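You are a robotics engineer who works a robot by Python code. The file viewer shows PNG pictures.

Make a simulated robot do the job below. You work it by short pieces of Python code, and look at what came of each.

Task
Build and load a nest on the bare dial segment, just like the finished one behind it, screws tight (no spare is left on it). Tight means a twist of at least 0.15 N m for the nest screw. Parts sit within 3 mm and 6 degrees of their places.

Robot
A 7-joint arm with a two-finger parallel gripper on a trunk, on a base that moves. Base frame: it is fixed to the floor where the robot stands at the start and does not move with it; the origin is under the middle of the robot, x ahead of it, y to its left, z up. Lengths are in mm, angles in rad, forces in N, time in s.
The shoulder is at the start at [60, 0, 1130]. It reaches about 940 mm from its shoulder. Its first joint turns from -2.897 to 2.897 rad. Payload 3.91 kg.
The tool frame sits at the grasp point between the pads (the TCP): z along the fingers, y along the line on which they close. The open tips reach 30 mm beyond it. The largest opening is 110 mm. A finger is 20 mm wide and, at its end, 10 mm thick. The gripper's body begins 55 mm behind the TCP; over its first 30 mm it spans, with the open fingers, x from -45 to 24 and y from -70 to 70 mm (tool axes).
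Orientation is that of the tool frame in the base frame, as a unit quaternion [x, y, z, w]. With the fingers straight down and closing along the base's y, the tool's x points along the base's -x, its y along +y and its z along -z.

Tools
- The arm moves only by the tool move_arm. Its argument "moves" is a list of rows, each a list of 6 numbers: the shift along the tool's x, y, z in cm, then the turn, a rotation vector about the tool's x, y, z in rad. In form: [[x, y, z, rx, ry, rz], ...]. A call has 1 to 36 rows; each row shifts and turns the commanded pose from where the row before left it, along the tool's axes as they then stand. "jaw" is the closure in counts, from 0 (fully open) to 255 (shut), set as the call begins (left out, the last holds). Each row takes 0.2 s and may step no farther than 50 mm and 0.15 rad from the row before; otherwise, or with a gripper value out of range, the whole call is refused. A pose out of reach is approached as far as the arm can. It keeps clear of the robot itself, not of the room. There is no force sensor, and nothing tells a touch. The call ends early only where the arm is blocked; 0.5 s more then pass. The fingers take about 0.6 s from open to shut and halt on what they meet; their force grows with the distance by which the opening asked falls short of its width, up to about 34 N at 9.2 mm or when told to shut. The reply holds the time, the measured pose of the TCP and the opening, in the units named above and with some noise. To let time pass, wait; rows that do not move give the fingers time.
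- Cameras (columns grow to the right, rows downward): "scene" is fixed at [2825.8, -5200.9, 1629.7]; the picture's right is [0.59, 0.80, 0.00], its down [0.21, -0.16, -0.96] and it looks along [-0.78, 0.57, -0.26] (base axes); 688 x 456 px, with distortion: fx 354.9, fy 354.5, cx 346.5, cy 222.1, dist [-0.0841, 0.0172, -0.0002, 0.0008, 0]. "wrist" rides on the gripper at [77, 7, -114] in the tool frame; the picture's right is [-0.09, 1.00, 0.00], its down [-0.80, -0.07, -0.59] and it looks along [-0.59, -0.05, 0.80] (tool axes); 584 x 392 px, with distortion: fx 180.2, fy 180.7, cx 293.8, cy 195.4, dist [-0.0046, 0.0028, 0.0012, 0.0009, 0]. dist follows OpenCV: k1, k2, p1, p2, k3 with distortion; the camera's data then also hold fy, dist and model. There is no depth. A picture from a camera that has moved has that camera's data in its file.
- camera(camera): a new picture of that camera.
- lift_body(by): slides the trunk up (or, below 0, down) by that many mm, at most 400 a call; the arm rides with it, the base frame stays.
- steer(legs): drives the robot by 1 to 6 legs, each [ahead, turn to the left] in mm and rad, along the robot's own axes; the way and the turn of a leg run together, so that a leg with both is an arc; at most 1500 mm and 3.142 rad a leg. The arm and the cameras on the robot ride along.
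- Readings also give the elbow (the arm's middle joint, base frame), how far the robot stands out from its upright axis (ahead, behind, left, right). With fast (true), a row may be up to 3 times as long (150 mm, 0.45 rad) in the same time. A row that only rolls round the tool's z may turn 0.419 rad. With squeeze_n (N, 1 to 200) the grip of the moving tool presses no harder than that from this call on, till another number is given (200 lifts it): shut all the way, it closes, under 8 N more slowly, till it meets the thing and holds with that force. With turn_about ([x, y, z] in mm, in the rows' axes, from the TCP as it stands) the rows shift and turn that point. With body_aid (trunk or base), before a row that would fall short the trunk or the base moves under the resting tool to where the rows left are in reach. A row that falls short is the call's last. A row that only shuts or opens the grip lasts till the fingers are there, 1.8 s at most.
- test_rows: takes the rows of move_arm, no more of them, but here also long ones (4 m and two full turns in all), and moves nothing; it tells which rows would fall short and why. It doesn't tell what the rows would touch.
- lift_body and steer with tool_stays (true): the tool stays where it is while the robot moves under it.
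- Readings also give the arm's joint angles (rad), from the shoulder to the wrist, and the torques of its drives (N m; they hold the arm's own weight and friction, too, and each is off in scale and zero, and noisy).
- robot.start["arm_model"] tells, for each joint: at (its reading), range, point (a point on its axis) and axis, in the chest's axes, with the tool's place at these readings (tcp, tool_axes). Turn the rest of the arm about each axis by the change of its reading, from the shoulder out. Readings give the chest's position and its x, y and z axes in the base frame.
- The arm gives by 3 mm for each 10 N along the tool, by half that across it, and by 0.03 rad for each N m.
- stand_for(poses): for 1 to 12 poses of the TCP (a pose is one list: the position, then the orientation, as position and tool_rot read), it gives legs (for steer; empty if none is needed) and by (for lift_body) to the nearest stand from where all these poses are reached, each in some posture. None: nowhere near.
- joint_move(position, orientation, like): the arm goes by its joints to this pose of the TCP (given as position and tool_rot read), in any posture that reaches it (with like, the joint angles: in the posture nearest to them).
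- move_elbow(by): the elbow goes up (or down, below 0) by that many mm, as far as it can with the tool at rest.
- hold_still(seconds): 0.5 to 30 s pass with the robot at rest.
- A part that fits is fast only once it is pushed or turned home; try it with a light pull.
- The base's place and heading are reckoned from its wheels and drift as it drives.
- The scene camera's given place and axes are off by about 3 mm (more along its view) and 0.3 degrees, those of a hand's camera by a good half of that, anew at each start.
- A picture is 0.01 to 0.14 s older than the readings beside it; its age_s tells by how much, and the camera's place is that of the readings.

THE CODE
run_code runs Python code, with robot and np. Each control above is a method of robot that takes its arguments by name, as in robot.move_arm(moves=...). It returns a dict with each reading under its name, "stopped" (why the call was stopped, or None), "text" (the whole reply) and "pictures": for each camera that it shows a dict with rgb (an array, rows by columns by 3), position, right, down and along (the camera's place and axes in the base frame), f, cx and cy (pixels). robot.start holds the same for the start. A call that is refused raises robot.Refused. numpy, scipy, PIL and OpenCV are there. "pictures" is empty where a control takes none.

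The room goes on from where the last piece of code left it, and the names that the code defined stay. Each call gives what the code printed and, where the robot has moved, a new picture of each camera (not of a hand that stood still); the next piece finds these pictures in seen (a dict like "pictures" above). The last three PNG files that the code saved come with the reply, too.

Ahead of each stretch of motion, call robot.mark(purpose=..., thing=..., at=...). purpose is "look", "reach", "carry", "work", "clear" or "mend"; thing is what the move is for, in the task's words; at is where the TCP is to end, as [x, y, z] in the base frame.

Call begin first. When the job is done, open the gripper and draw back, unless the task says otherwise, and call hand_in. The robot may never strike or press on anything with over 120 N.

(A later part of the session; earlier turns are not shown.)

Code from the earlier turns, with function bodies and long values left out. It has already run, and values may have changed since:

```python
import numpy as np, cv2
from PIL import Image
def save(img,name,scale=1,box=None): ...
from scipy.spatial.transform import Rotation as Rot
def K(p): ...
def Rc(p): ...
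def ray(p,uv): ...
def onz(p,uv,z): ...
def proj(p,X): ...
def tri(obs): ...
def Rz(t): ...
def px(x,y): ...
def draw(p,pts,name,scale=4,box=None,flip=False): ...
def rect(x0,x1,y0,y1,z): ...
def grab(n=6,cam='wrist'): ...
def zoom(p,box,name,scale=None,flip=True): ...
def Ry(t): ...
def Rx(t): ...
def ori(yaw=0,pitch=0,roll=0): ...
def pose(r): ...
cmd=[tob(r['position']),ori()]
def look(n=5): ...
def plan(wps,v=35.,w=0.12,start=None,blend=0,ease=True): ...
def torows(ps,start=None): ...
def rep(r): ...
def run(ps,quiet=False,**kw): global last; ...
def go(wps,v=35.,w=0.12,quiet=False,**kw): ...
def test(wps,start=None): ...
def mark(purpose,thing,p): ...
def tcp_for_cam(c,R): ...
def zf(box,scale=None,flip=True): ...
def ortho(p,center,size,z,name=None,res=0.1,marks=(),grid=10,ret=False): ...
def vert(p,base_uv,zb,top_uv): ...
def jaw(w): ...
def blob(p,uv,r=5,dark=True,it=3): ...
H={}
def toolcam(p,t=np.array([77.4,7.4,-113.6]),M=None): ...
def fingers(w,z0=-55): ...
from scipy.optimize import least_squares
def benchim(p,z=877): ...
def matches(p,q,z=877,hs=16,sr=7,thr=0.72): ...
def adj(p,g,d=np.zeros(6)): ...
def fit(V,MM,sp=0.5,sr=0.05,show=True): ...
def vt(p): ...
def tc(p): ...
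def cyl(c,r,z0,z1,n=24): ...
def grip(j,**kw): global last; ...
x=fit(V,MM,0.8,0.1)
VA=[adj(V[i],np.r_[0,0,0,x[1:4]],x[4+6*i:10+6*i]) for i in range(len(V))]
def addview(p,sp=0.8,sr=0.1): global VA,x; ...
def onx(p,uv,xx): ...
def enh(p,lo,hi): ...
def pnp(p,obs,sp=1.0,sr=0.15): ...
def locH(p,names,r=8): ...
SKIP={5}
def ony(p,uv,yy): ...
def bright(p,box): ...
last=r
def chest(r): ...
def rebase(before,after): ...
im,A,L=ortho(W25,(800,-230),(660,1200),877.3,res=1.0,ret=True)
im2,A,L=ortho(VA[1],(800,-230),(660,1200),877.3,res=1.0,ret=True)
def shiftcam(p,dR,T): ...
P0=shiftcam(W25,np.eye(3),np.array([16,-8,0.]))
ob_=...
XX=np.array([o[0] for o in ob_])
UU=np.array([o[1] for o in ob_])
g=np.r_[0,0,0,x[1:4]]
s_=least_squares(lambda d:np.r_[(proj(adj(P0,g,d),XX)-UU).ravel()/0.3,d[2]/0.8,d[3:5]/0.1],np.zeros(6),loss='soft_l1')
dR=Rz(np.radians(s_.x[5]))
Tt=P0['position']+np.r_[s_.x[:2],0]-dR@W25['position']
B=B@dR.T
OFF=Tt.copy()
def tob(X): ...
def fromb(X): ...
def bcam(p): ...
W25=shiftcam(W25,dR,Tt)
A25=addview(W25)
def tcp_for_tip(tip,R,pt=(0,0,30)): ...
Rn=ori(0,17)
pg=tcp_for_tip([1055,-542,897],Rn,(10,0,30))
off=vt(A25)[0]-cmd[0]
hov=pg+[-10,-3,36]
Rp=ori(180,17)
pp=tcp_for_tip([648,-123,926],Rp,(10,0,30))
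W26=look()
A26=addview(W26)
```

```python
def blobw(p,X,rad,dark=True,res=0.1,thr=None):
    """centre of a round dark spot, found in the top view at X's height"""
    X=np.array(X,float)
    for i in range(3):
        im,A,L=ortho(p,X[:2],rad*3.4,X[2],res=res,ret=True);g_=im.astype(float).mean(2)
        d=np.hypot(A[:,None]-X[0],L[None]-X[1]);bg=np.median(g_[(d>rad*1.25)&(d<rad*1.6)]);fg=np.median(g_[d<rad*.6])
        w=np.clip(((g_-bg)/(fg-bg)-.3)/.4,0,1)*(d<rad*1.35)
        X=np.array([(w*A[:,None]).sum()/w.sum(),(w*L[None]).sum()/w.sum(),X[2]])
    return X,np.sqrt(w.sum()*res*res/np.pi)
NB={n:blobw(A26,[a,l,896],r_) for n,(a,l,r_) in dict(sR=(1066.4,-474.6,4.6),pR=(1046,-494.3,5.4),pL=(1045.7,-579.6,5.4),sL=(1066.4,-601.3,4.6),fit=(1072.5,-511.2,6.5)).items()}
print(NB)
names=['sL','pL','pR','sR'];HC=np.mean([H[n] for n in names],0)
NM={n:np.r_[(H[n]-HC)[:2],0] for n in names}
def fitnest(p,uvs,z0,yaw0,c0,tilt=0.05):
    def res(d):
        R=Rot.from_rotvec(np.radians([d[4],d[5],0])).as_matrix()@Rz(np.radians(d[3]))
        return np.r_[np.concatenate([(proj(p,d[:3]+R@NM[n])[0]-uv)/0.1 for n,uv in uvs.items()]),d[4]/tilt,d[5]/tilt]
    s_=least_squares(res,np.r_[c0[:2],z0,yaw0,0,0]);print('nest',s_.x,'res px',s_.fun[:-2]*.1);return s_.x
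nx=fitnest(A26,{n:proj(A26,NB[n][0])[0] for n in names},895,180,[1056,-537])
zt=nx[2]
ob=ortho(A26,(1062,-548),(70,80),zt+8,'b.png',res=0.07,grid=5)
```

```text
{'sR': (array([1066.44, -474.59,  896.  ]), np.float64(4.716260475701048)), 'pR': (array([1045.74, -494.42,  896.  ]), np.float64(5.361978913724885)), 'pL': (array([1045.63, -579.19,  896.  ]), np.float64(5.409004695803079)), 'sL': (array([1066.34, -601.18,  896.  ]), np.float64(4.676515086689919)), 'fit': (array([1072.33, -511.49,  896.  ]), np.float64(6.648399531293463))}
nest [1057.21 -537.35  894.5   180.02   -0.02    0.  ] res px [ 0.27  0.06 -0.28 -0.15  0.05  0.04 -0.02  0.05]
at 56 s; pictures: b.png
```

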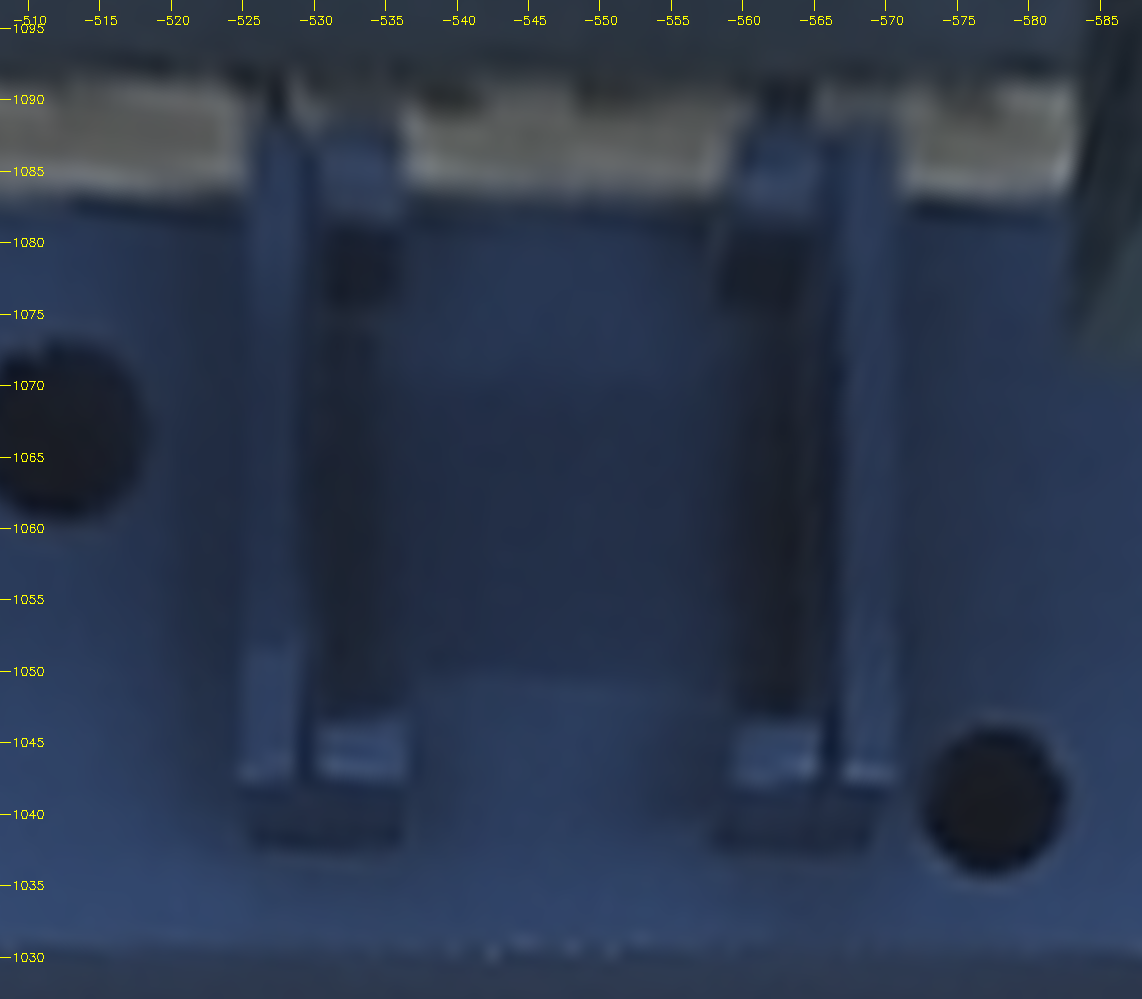

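```python
t,R=vt(A26);print(np.degrees(Rot.from_matrix(R@cmd[1].T).as_rotvec()))
corner=t+R@np.array([10,0,30.]);d=np.array([1057.5,-547.9,zt+0.8])-corner;print(corner,d)
tgt=cmd[0]+d+[-1,0,0]
go([(tgt+[-2,0,12],Rn),(tgt,Rn)],v=14)
W27=look();A27=adj(W27,np.r_[0,0,0,x[1:4]])
def nestobs(p,nx,names=names):
    R=Rot.from_rotvec(np.radians([nx[4],nx[5],0])).as_matrix()@Rz(np.radians(nx[3]))
    return {n:proj(p,blobw(p,nx[:3]+R@NM[n],4.7 if n[0]=='s' else 5.4)[0])[0] for n in names}
ortho(A27,(1062,-535),(100,190),893.5,'a.png',res=0.15)
zoom(W27,(230,125,365,225),'b.png')
print(vt(A27)[0])
```

```text
[ 0.09  0.01 -0.07]
[1042.   -540.12  934.15] [ 15.5   -7.78 -38.85]
t 56.9 tcp [1057.94 -552.79  928.1 ] err [-2.36 -0.01  2.34] rot err deg [ 0.   -0.09 -0.25] w 64.0 stopped None
   q [0.147, 1.293, 0.077, 0.6, -0.042, 0.953, -0.119] tau [-0.33, -21.99, 1.36, -9.32, 0.06, -0.06, -0.03] chest z 1129.6
[1057.41 -549.01  927.72]
at 57 s; pictures: scene, wrist, a.png, b.png
```

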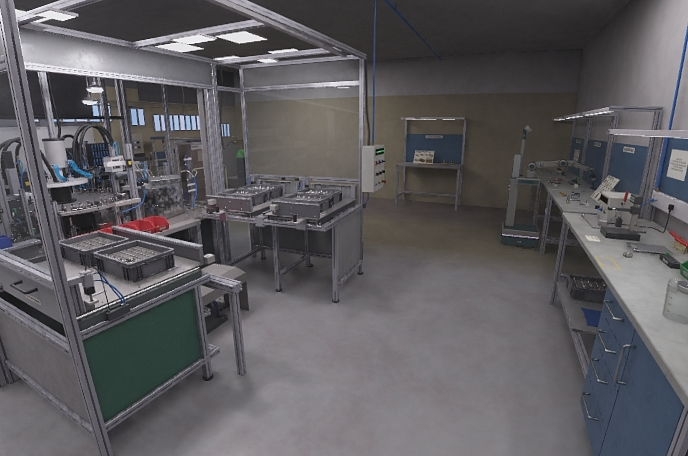

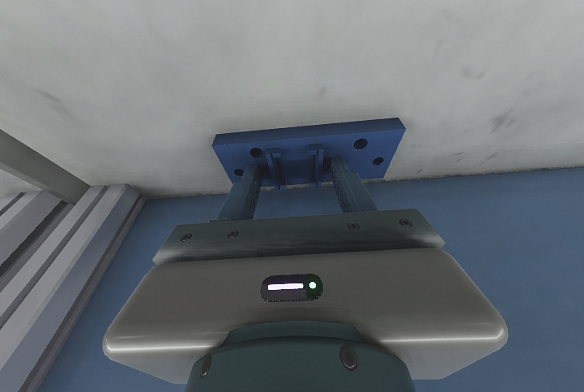

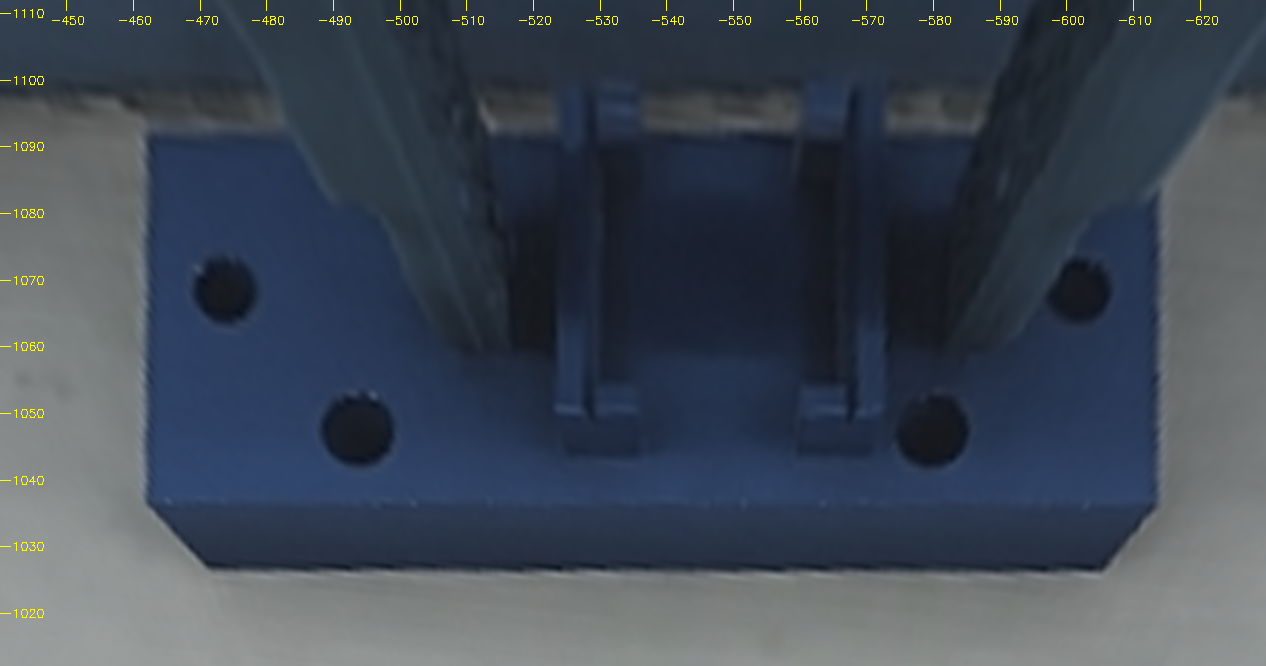

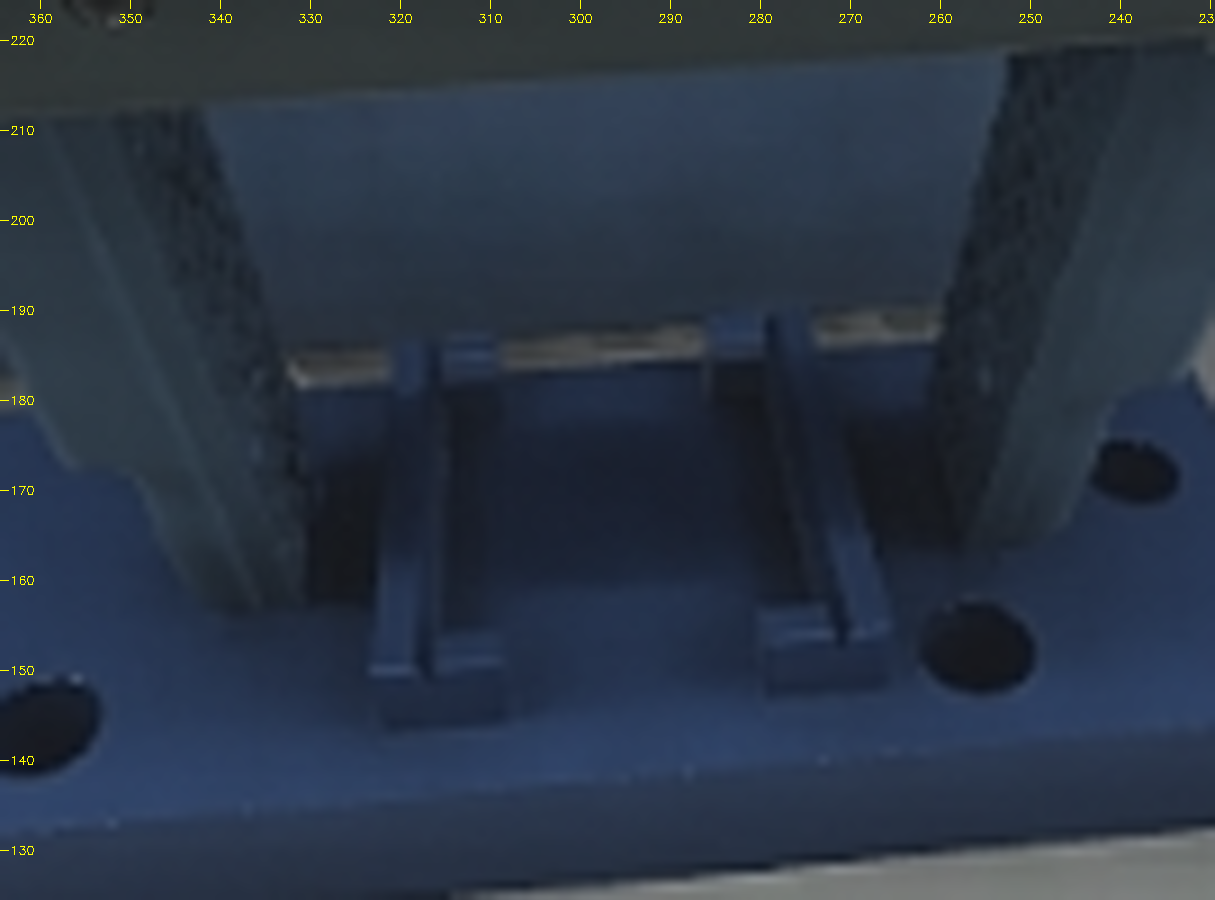

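```python
go([(cmd[0]+[0,0.8,-1.5],Rn)])
grip(255)
W28=look();A28=adj(W28,np.r_[0,0,0,x[1:4]]);print(vt(A28)[0])
nx28=fitnest(A28,nestobs(A28,np.r_[1057.9,-537.3,894,180,0,0]),894,180,[1057,-537])
zoom(W28,(200,110,410,225),'b.png')
```

```text
t 57.2 tcp [1058.43 -552.75  928.1 ] err [-1.86 -0.77  3.84] rot err deg [ 0.   -0.09 -0.25] w 63.5 stopped None
   q [0.147, 1.299, 0.077, 0.59, -0.042, 0.958, -0.119] tau [-1.58, -19.29, 0.86, -8.29, 0.19, -0.46, -0.03] chest z 1129.6
t 58.2 tcp [1057.83 -551.44  927.8 ] err [-2.47  0.54  3.54] rot err deg [ 0.05 -0.34 -0.24] w 45.8 stopped None
   q [0.147, 1.297, 0.077, 0.593, -0.04, 0.955, -0.119] tau [-1.2, -19.27, 0.95, -7.4, 0.17, 0.36, 0.06] chest z 1129.6
[1058.25 -548.62  927.53]
nest [1057.8  -538.    893.5   179.99   -0.08    0.01] res px [ 0.54  0.19 -0.53 -0.41  0.    0.13  0.04  0.11]
at 58 s; pictures: scene, wrist, b.png
```

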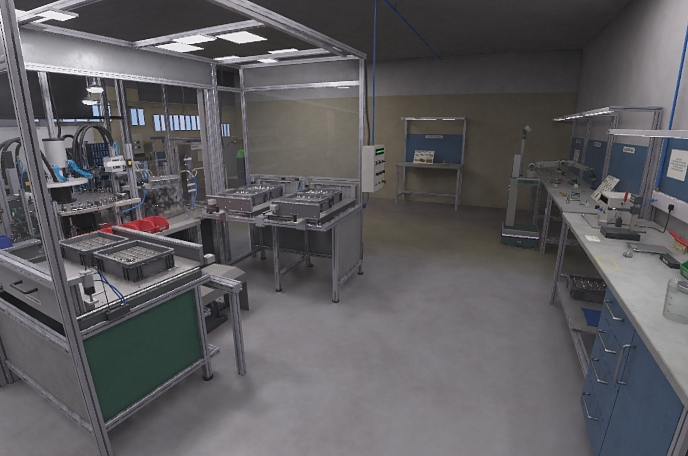

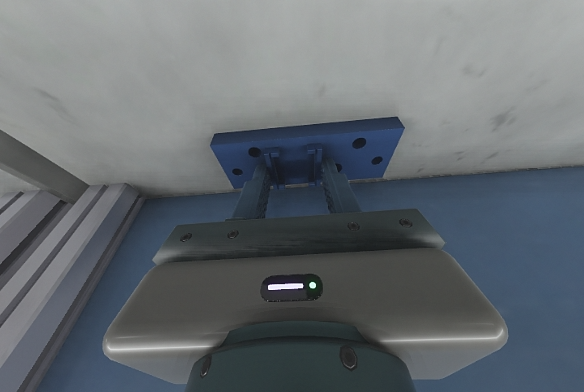

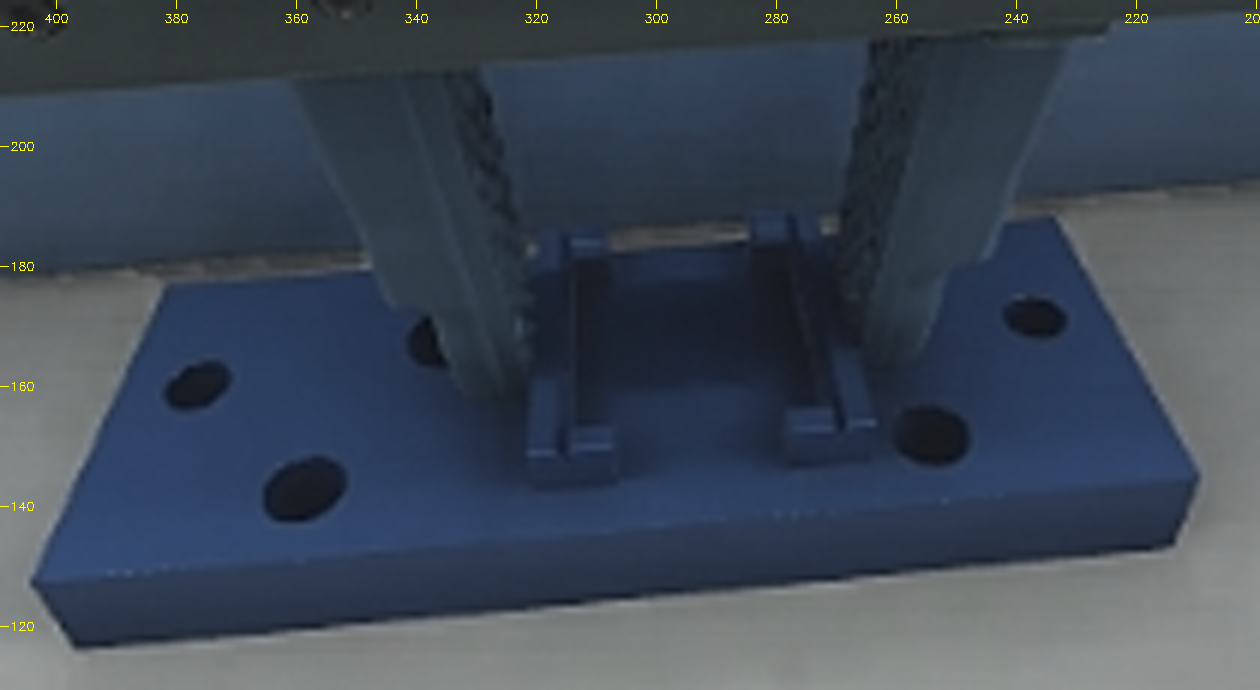

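```python
c=cmd[0].copy()
mark("carry","blue nest",[647,-123,957])
run([(c+[0,0,4],Rn),(c+[-1,0,10],Rn),(c+[-4,0,20],Rn),(c+[-10,0,34],Rn),(c+[-16,0,44],Rn)])
W29=look();A29=adj(W29,np.r_[0,0,0,x[1:4]]);print(vt(A29)[0])
def nest_in_tool(p,guess,tilt=3.0,names=names):
    """guess = (R,t) of the nest in tool axes"""
    T_=tc(p);Rg,tg=guess
    Pn=dict(T_);Pn['position']=Rg.T@(T_['position']-tg)
    for k in ('right','down','along'): Pn[k]=Rg.T@T_[k]
    uvs={n:proj(Pn,blobw(Pn,NM[n],4.7 if n[0]=='s' else 5.4)[0])[0] for n in names}
    return uvs
t,R=vt(A28);NG=(R.T@Rz(np.radians(nx28[3])),R.T@(nx28[:3]-t))
u28=nest_in_tool(W28,NG);u29=nest_in_tool(W29,NG)
print({n:u29[n]-u28[n] for n in names})
zoom(W29,(200,110,410,225),'b.png')
```

```text
t 59.7 tcp [1043.38 -550.92  965.6 ] err [-0.92  1.06 -2.66] rot err deg [-0.14 -0.16 -0.27] w 45.8 stopped None
   q [0.154, 1.152, 0.075, 0.78, -0.04, 0.913, -0.113] tau [-1.2, -24.74, 1.54, -12.81, 0.25, -0.44, -0.07] chest z 1128.9
[1041.9  -547.67  964.91]
{'sL': array([0.01, 0.01]), 'pL': array([0.06, 0.05]), 'pR': array([ 0.05, -0.03]), 'sR': array([0.02, 0.01])}
at 60 s; pictures: scene, wrist, b.png
```

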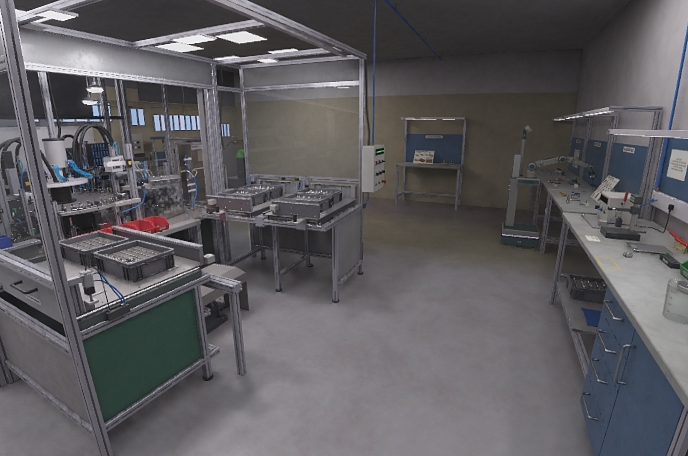

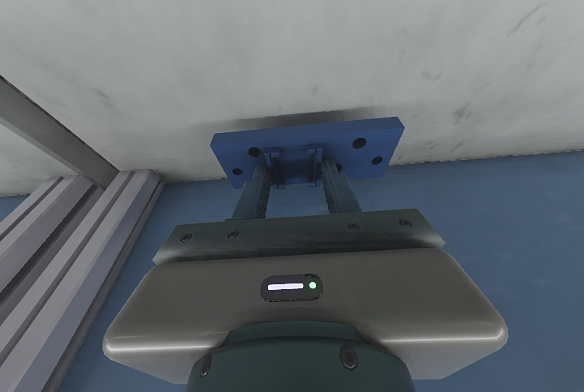

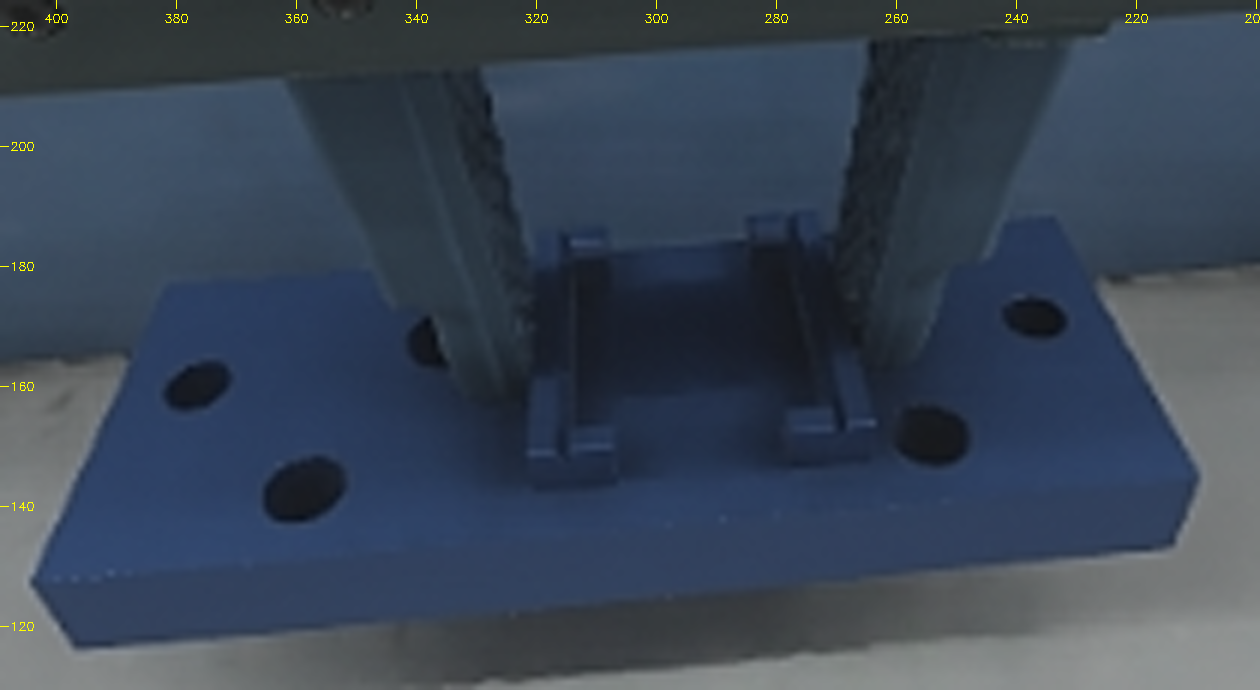

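```python
def tool_for_nest(ztop,dxy=(0,0),yaw=0):
    R=Rz(np.radians(yaw))@NG[0].T;return np.r_[HC[:2]+dxy,ztop]-R@NG[1],R
ph,Rh=tool_for_nest(964);print(ph,np.degrees(Rot.from_matrix(Rh@ori(180,17).T).as_rotvec()))
Rh=ori(179.9,17)
ps=plan([([1000,-540,1060],Rn),([930,-480,1092],ori(14,17)),([780,-320,1085],ori(95,17)),([675,-160,1040],ori(166,17)),(ph+[0,0,14],Rh),(ph,Rh)],v=34,w=0.14);print(len(ps))
print(robot.test_rows(moves=torows(ps))['text'])
run(ps)
W30=look();A30=addview(W30)
u30=nest_in_tool(W30,NG);print({n:u30[n]-u28[n] for n in names})
zoom(W30,(170,70,440,225),'b.png')
```

```text
[ 651.17 -122.58  998.03] [-0.03  0.25 -0.17]
28
every row is in reach
t 65.7 tcp [ 649.92 -119.32  997.  ] err [-1.24  3.26 -1.03] rot err deg [-0.05 -0.15 -0.06] w 45.8 stopped None
   q [-0.086, 0.866, 0.894, 1.662, -0.469, 1.124, -2.046] tau [-0.82, -17.9, 7.78, -7.23, 0.72, 0.34, 0.05] chest z 1130.1
matches 195 z 877.1313050027481 corr [ 2.67  1.33 -0.96 -0.22 -0.1   0.05] vt [ 653.33 -117.08  996.76] raw [ 650.47 -117.8   998.01] read [ 649.92 -119.32  997.  ] cmd [ 651.17 -122.58  998.03]
{'sL': array([0.23, 0.06]), 'pL': array([ 0.15, -0.07]), 'pR': array([0.03, 0.  ]), 'sR': array([-0.03,  0.01])}
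at 66 s; pictures: scene, wrist, b.png
```

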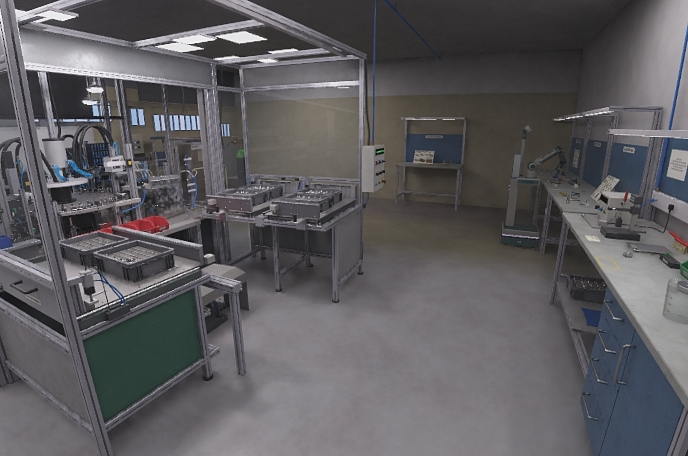

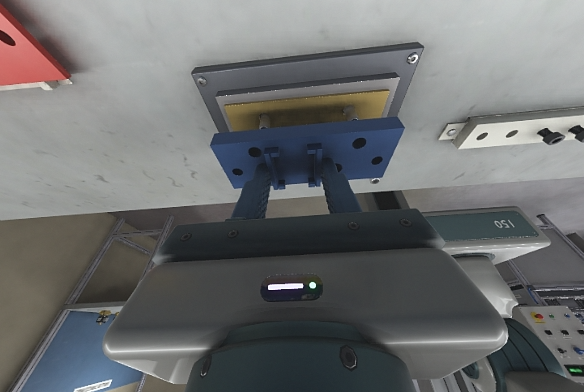

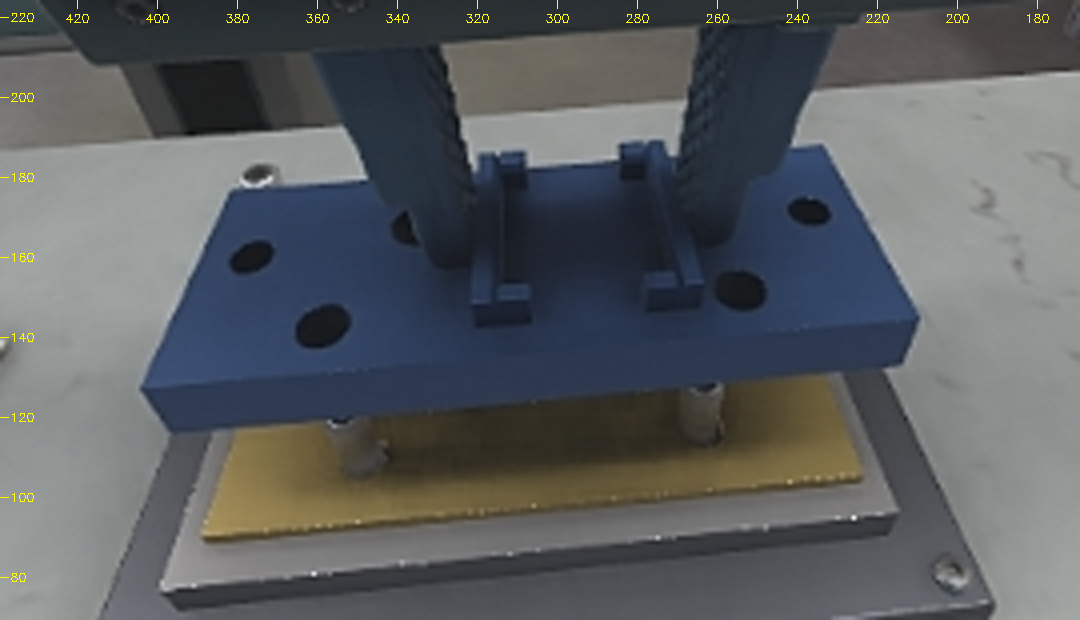

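```python
def edge(p,P0,P1,z,w=3.0,n=40,res=0.05):
    """strongest edge across the line P0-P1 on plane z: offsets along the left normal"""
    P0=np.array(P0,float);P1=np.array(P1,float);d=(P1-P0)/np.linalg.norm(P1-P0);nn=np.array([-d[1],d[0]])
    s_=np.arange(-w,w,res);tt=np.linspace(0,1,n)
    XY=P0+tt[:,None,None]*(P1-P0)+s_[None,:,None]*nn
    uv=proj(p,np.c_[XY.reshape(-1,2),np.full(XY.shape[0]*XY.shape[1],z)]).reshape(n,-1,2).astype(np.float32)
    im=cv2.remap(p['rgb'].astype(np.float32),uv[...,0],uv[...,1],cv2.INTER_CUBIC).mean(0)
    gr=np.linalg.norm(np.gradient(cv2.GaussianBlur(im[None],(0,0),5)[0],axis=0),axis=1);k=gr.argmax()
    m=(abs(s_-s_[k])<1.0)*np.clip(gr-gr[k]*.5,0,None)
    return (P0+P1)/2+nn*(m*s_).sum()/m.sum()
A7=VA[6];A11=VA[7];A14=VA[9]
print([np.round(vt(q)[0]).tolist() for q in VA])
for nm,q in (('7',A7),('11',A11),('14',A14),('4',VA[3]),('30',A30)):
    print(nm,'rearL',edge(q,(686,-55),(686,-68),903.2)[0].round(2),'rearR',edge(q,(686,-205),(686,-217),903.2)[0].round(2),'left',edge(q,(665,-48),(683,-48),903.2)[1].round(2),'right',edge(q,(665,-219),(683,-219),903.2)[1].round(2))
t,R=vt(A30);Rn_=R@NG[0];tn=t+R@NG[1];print('nest',tn,HC,np.degrees(Rot.from_matrix(Rn_).as_rotvec()))
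draw(A30,cyl(H['pL'],5,906.2,926)+cyl(H['pR'],5,906.2,926)+[rect(602.5,686,-219,-48,903.2)],'a.png',6,(205,70,410,150),flip=True)
ortho(A30,(665,-133),(90,220),903.2,'b.png',res=0.17)
ortho(A7,(665,-133),(90,220),903.2,'c.png',res=0.17)
```

```text
[[602.0, -193.0, 1155.0], [812.0, -149.0, 1065.0], [964.0, -132.0, 973.0], [612.0, -351.0, 985.0], [607.0, -352.0, 932.0], [607.0, -352.0, 932.0], [665.0, -90.0, 965.0], [664.0, -91.0, 971.0], [606.0, -386.0, 930.0], [660.0, -178.0, 965.0], [846.0, 154.0, 962.0], [844.0, 158.0, 920.0], [643.0, -132.0, 962.0], [646.0, -128.0, 995.0], [664.0, -176.0, 953.0], [749.0, -515.0, 1090.0], [1042.0, -540.0, 966.0], [653.0, -117.0, 997.0]]
7 rearL 686.64 rearR 686.45 left -46.69 right -218.11
11 rearL 686.55 rearR 686.3 left -46.64 right -218.11
14 rearL 686.47 rearR 686.27 left -46.71 right -218.12
4 rearL 686.67 rearR 686.11 left -46.81 right -218.23
30 rearL 686.79 rearR 686.38 left -46.57 right -218.14
nest [ 654.04 -127.88  962.8 ] [ 651.62 -133.19  903.26] [-0.3  -0.41  0.09]
at 66 s; pictures: a.png, b.png, c.png
```

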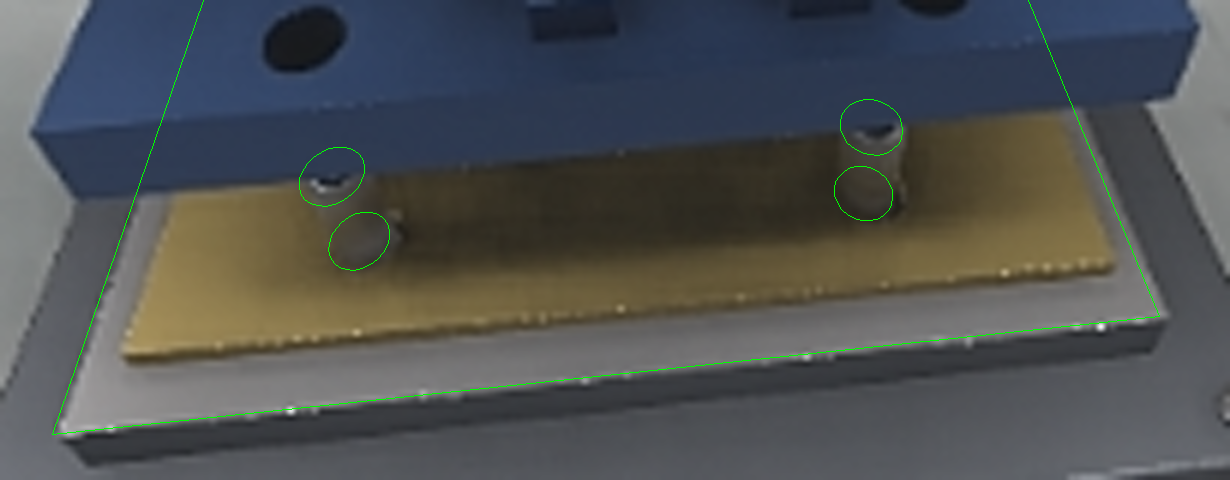

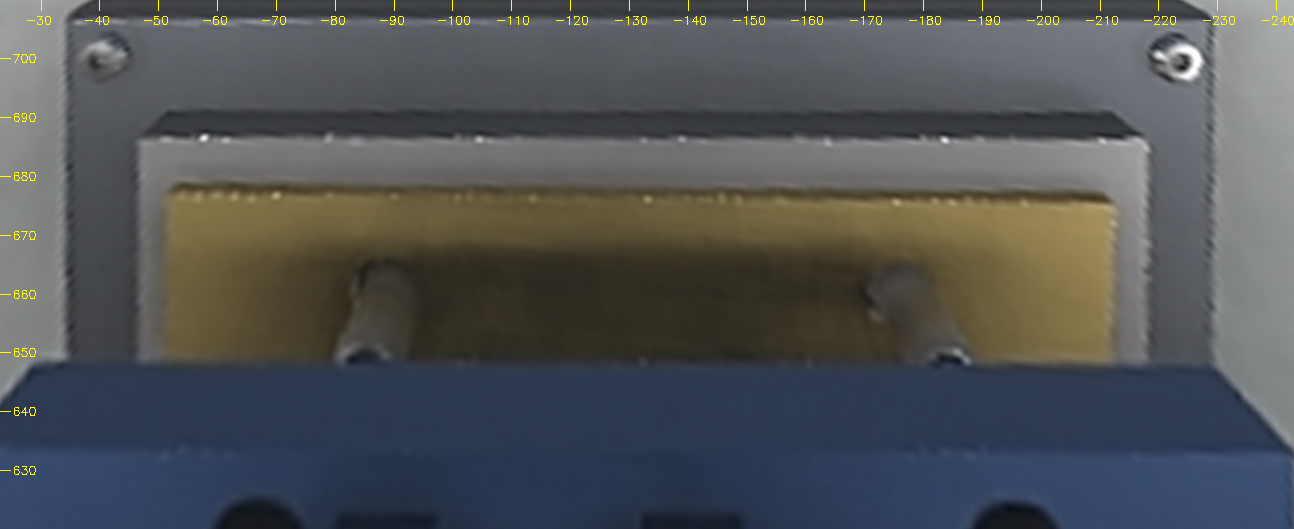

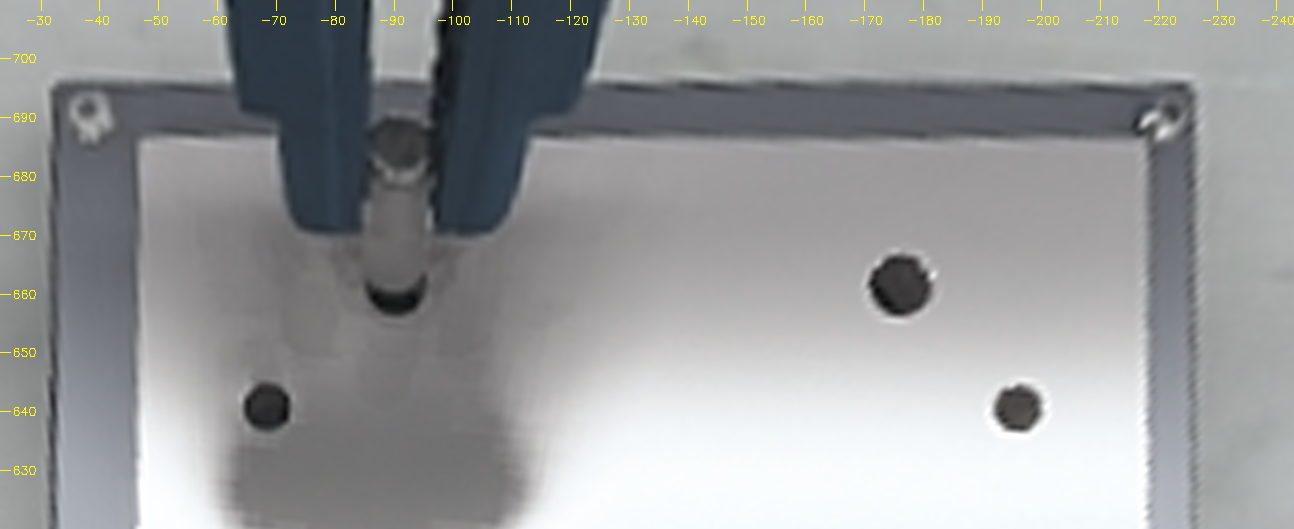

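```python
for n,vs,rad in [('sL',(3,6,7,9,14),4.1),('sR',(3,4,6,7,9,14),4.1),('pR',(3,4,6,7),5.3),('pL',(0,3,4),5.3)]:
    e=np.array([blobw(VA[i],np.r_[H[n][:2],903.2],rad)[0] for i in vs]);print(n,e[:,:2].round(2).tolist());H[n]=e.mean(0)
print(H)
def nest_holes(A):
    t,R=vt(A);Rn_=R@NG[0];tn=t+R@NG[1];out={}
    for n in names:
        X=tn+Rn_@NM[n];uv=proj(A,blobw(A,X,4.7 if n[0]=='s' else 5.4)[0])[0];out[n]=onz(A,[uv],X[2])[0]
    return out,np.degrees(Rot.from_matrix(Rn_).as_rotvec())
nh,tl=nest_holes(A30);print({n:H[n]-nh[n] for n in names},tl)
```

```text
sL [[640.47, -68.77], [640.72, -68.51], [640.76, -68.49], [640.68, -68.51], [640.75, -68.47]]
sR [[640.38, -196.32], [640.38, -196.45], [640.54, -196.08], [640.59, -196.1], [640.39, -196.14], [640.32, -195.97]]
pR [[661.35, -176.43], [661.29, -176.64], [661.4, -176.07], [661.44, -176.13]]
pL [[661.87, -90.34], [661.54, -90.73], [661.4, -90.91]]
{'sL': array([640.68, -68.55, 903.2 ]), 'pL': array([661.61, -90.66, 903.2 ]), 'pR': array([ 661.37, -176.32,  903.2 ]), 'sR': array([ 640.43, -196.17,  903.2 ])}
{'sL': array([ -2.92,  -5.12, -59.18]), 'pL': array([ -2.68,  -4.87, -59.45]), 'pR': array([ -3.24,  -5.1 , -59.9 ]), 'sR': array([ -3.32,  -5.11, -59.85])} [-0.3  -0.41  0.09]
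at 66 s; pictures: none, as the robot has not moved
```

```python
H['pL'][1]=-90.4;H['pR'][1]=-176.15
c=cmd[0].copy()
Rh=Rot.from_rotvec(np.radians([0.25,0.3,-0.25])).as_matrix()@cmd[1]
tg=c+[-3.0,-5.0,-17.0]
go([(c+[-2.9,-4.8,-9],Rh),(tg,Rh)],v=6)
W31=look();A31=addview(W31)
def segchk(q): print('edges',(edge(q,(686,-55),(686,-68),903.2)[0]-686.55).round(2),(edge(q,(686,-205),(686,-217),903.2)[0]-686.3).round(2),(edge(q,(672,-48),(683,-48),903.2)[1]+46.68).round(2),(edge(q,(672,-219),(683,-219),903.2)[1]+218.12).round(2))
segchk(A31)
nh,tl=nest_holes(A31);print({n:H[n]-nh[n] for n in names},tl)
zoom(W31,(170,70,440,225),'b.png')
```

```text
t 67.0 tcp [ 646.99 -126.79  981.  ] err [-1.17  0.79 -0.03] rot err deg [ 0.15 -0.09  0.15] w 45.8 stopped None
   q [-0.072, 0.878, 0.885, 1.702, -0.482, 1.075, -2.047] tau [-1.04, -17.41, 7.33, -6.49, 0.55, 0.27, 0.03] chest z 1130.1
matches 337 z 877.2808673532826 corr [ 2.13  2.45 -1.13 -0.17  0.    0.12] vt [ 648.86 -124.49  980.76] raw [ 646.7  -126.27  981.99] read [ 646.99 -126.79  981.  ] cmd [ 648.17 -127.58  981.03]
edges 0.12 -0.05 -0.06 -0.34
{'sL': array([  1.55,   1.93, -43.7 ]), 'pL': array([  1.83,   2.38, -43.7 ]), 'pR': array([  1.43,   2.13, -43.37]), 'sR': array([  1.35,   2.02, -43.21])} [ 0.22 -0.25 -0.  ]
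at 67 s; pictures: scene, wrist, b.png
```

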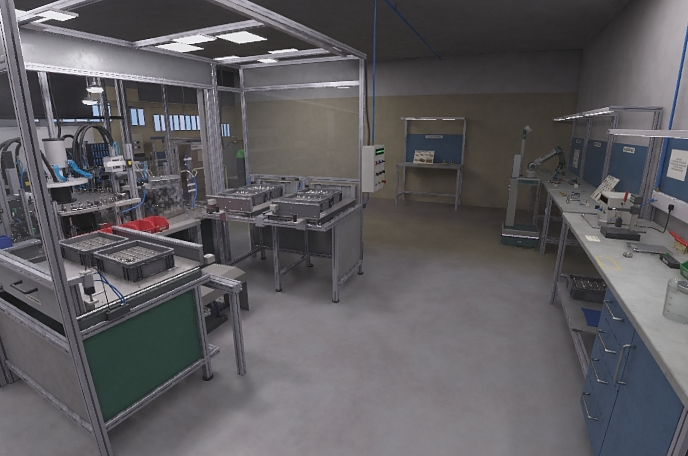

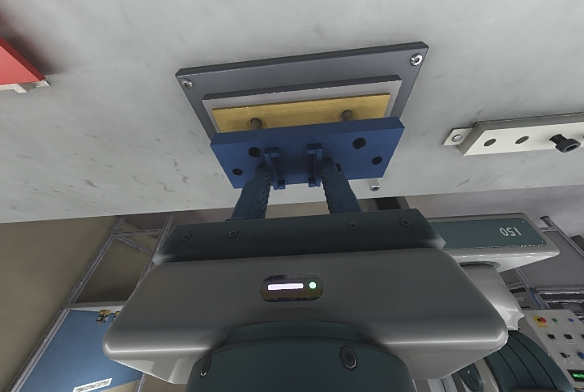

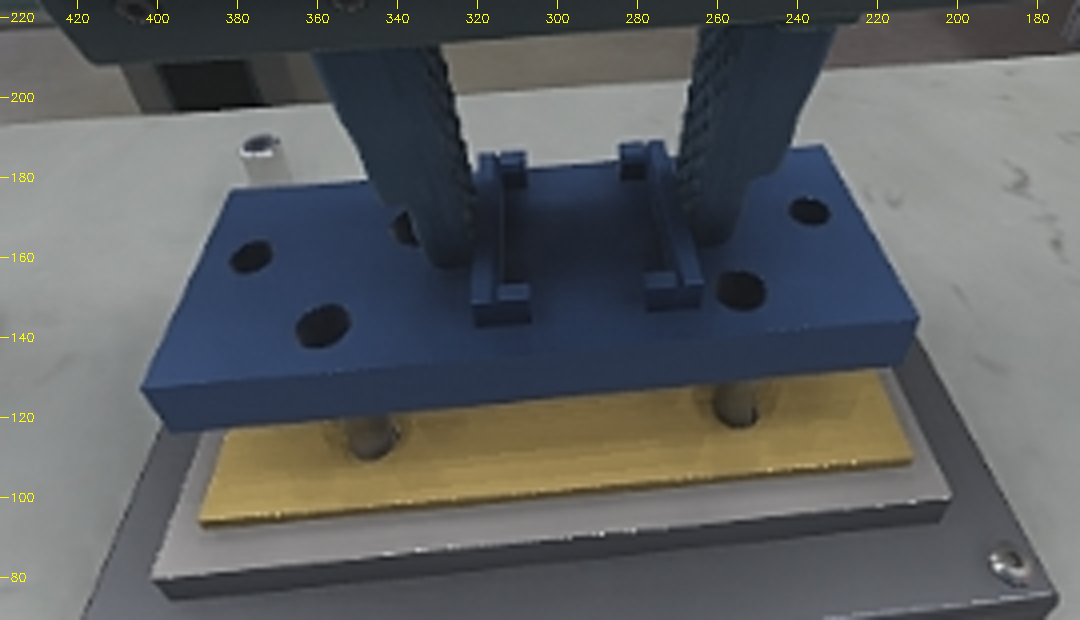

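```python
c=cmd[0].copy()
go([(c+[1.2,1.6,-1.5],None)],v=6)
W32=look()
def loc(p,refs=None,sp=1.5,sr=0.12,prev=None):
    """register one picture against the bench map"""
    g=np.r_[0,0,0,x[1:4]];ob_=[]
    for i in (refs if refs is not None else range(len(VA))):
        if i in SKIP: continue
        ob_+=[(onz(VA[i],[a],x[0])[0],b) for a,b in matches(VA[i],p)]
    XX=np.array([o[0] for o in ob_]);UU=np.array([o[1] for o in ob_])
    s_=least_squares(lambda d:np.r_[(proj(adj(p,g,d),XX)-UU).ravel()/0.3,d[:3]/sp,d[3:]/sr],np.zeros(6),loss='soft_l1')
    q=adj(p,g,s_.x);print('loc n',len(XX),'corr',s_.x,'vt',vt(q)[0],'vt-cmd',vt(q)[0]-p['cmd'][0]);return q
A32=loc(W32);segchk(A32)
nh,tl=nest_holes(A32);print({n:H[n]-nh[n] for n in names},tl)
```

```text
t 67.6 tcp [ 646.78 -126.18  980.2 ] err [-2.59 -0.21  0.67] rot err deg [ 0.15 -0.09  0.15] w 45.8 stopped None
   q [-0.075, 0.883, 0.881, 1.693, -0.483, 1.079, -2.047] tau [-0.94, -17.83, 7.81, -7.01, 0.68, 0.26, 0.01] chest z 1130.1
loc n 480 corr [ 3.42  1.09 -0.27 -0.15 -0.11  0.1 ] vt [ 650.8  -123.04  979.14] vt-cmd [ 1.43  2.94 -0.39]
edges -0.05 -0.14 0.02 -0.1
{'sL': array([ -0.32,   0.53, -42.05]), 'pL': array([ -0.04,   0.95, -42.05]), 'pR': array([ -0.5 ,   0.7 , -41.78]), 'sR': array([ -0.61,   0.6 , -41.65])} [ 0.18 -0.18  0.04]
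at 68 s; pictures: scene, wrist
```

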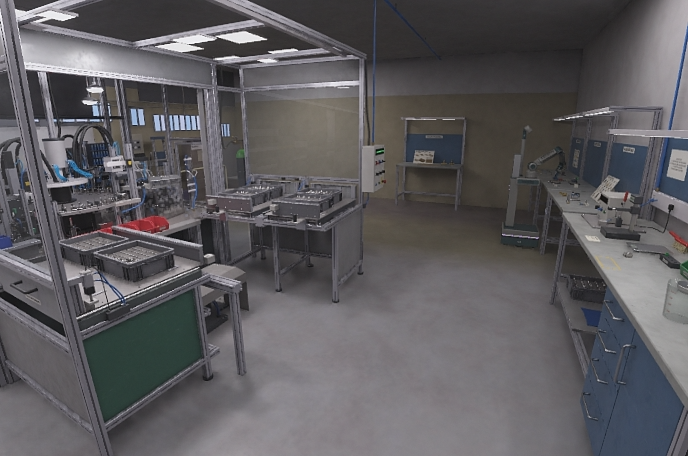

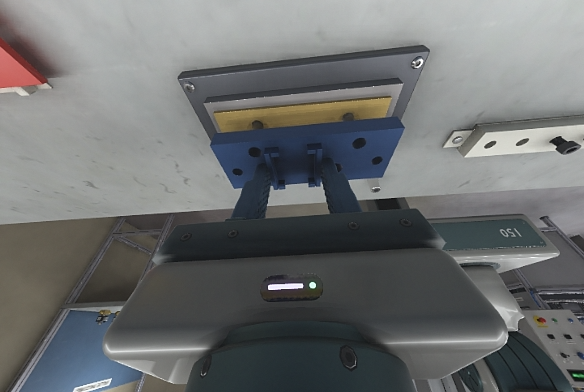

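```python
c=cmd[0].copy()
go([(c+[-0.1,0.6,-2],None),(c+[-0.1,0.6,-8],None)],v=4)
W33=look();A33=loc(W33);segchk(A33)
nh,tl=nest_holes(A33);print({n:H[n]-nh[n] for n in names},tl)
u=nest_in_tool(W33,NG);print({n:u[n]-u30[n] for n in names})
```

```text
t 68.6 tcp [ 648.38 -123.76  972.8 ] err [-0.89  1.61  1.27] rot err deg [ 0.18 -0.35  0.  ] w 45.8 stopped None
   q [-0.082, 0.897, 0.873, 1.693, -0.492, 1.065, -2.046] tau [-0.64, -17.42, 7.32, -6.25, 0.68, 0.27, 0.01] chest z 1130.1
loc n 512 corr [ 2.1   2.07 -0.09 -0.1  -0.16  0.13] vt [ 651.05 -121.97  971.51] vt-cmd [ 1.78  3.4  -0.02]
edges 0.08 -0.07 0.03 -0.24
{'sL': array([ -0.7 ,  -0.66, -34.43]), 'pL': array([ -0.32,  -0.07, -34.46]), 'pR': array([ -0.8 ,  -0.33, -34.13]), 'sR': array([ -0.89,  -0.49, -33.95])} [ 0.21 -0.3   0.  ]
{'sL': array([-0.13, -0.03]), 'pL': array([-0.06,  0.05]), 'pR': array([-0.  ,  0.02]), 'sR': array([ 0.06, -0.02])}
at 69 s; pictures: scene, wrist
```

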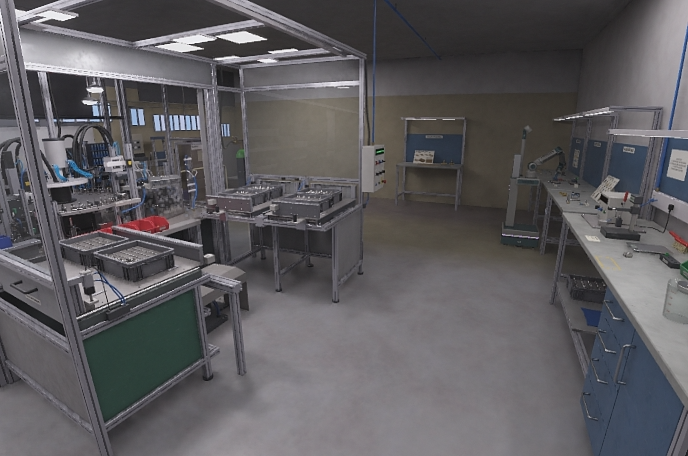

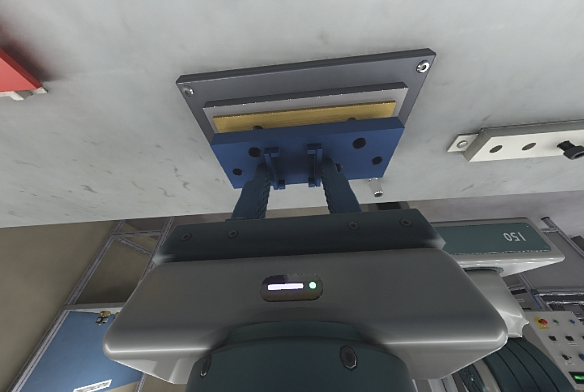

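```python
c=cmd[0].copy()
go([(c+[-0.4,-0.2,-18],None)],v=5)
W34=look();A34=loc(W34);segchk(A34)
nh,tl=nest_holes(A34);print({n:H[n]-nh[n] for n in ('sL','sR')},tl)
zoom(W34,(170,70,440,225),'b.png')
zoom(W34,(430,90,584,200),'a.png')
```

```text
t 69.8 tcp [ 648.98 -122.96  957.  ] err [0.12 2.61 3.47] rot err deg [-0.1  -0.14  0.19] w 45.8 stopped None
   q [-0.094, 0.92, 0.855, 1.693, -0.508, 1.047, -2.04] tau [-0.44, -15.21, 6.53, -4.05, 0.55, -0.54, -0.07] chest z 1130.3
loc n 349 corr [ 3.07  3.76 -0.61 -0.14 -0.16  0.08] vt [ 650.52 -122.09  957.21] vt-cmd [1.66 3.49 3.69]
edges 0.15 -0.15 0.05 -0.22
{'sL': array([  0.  ,  -0.28, -19.84]), 'sR': array([ -0.4 ,  -0.1 , -20.13])} [-0.13 -0.15  0.1 ]
at 70 s; pictures: scene, wrist, b.png, a.png
```

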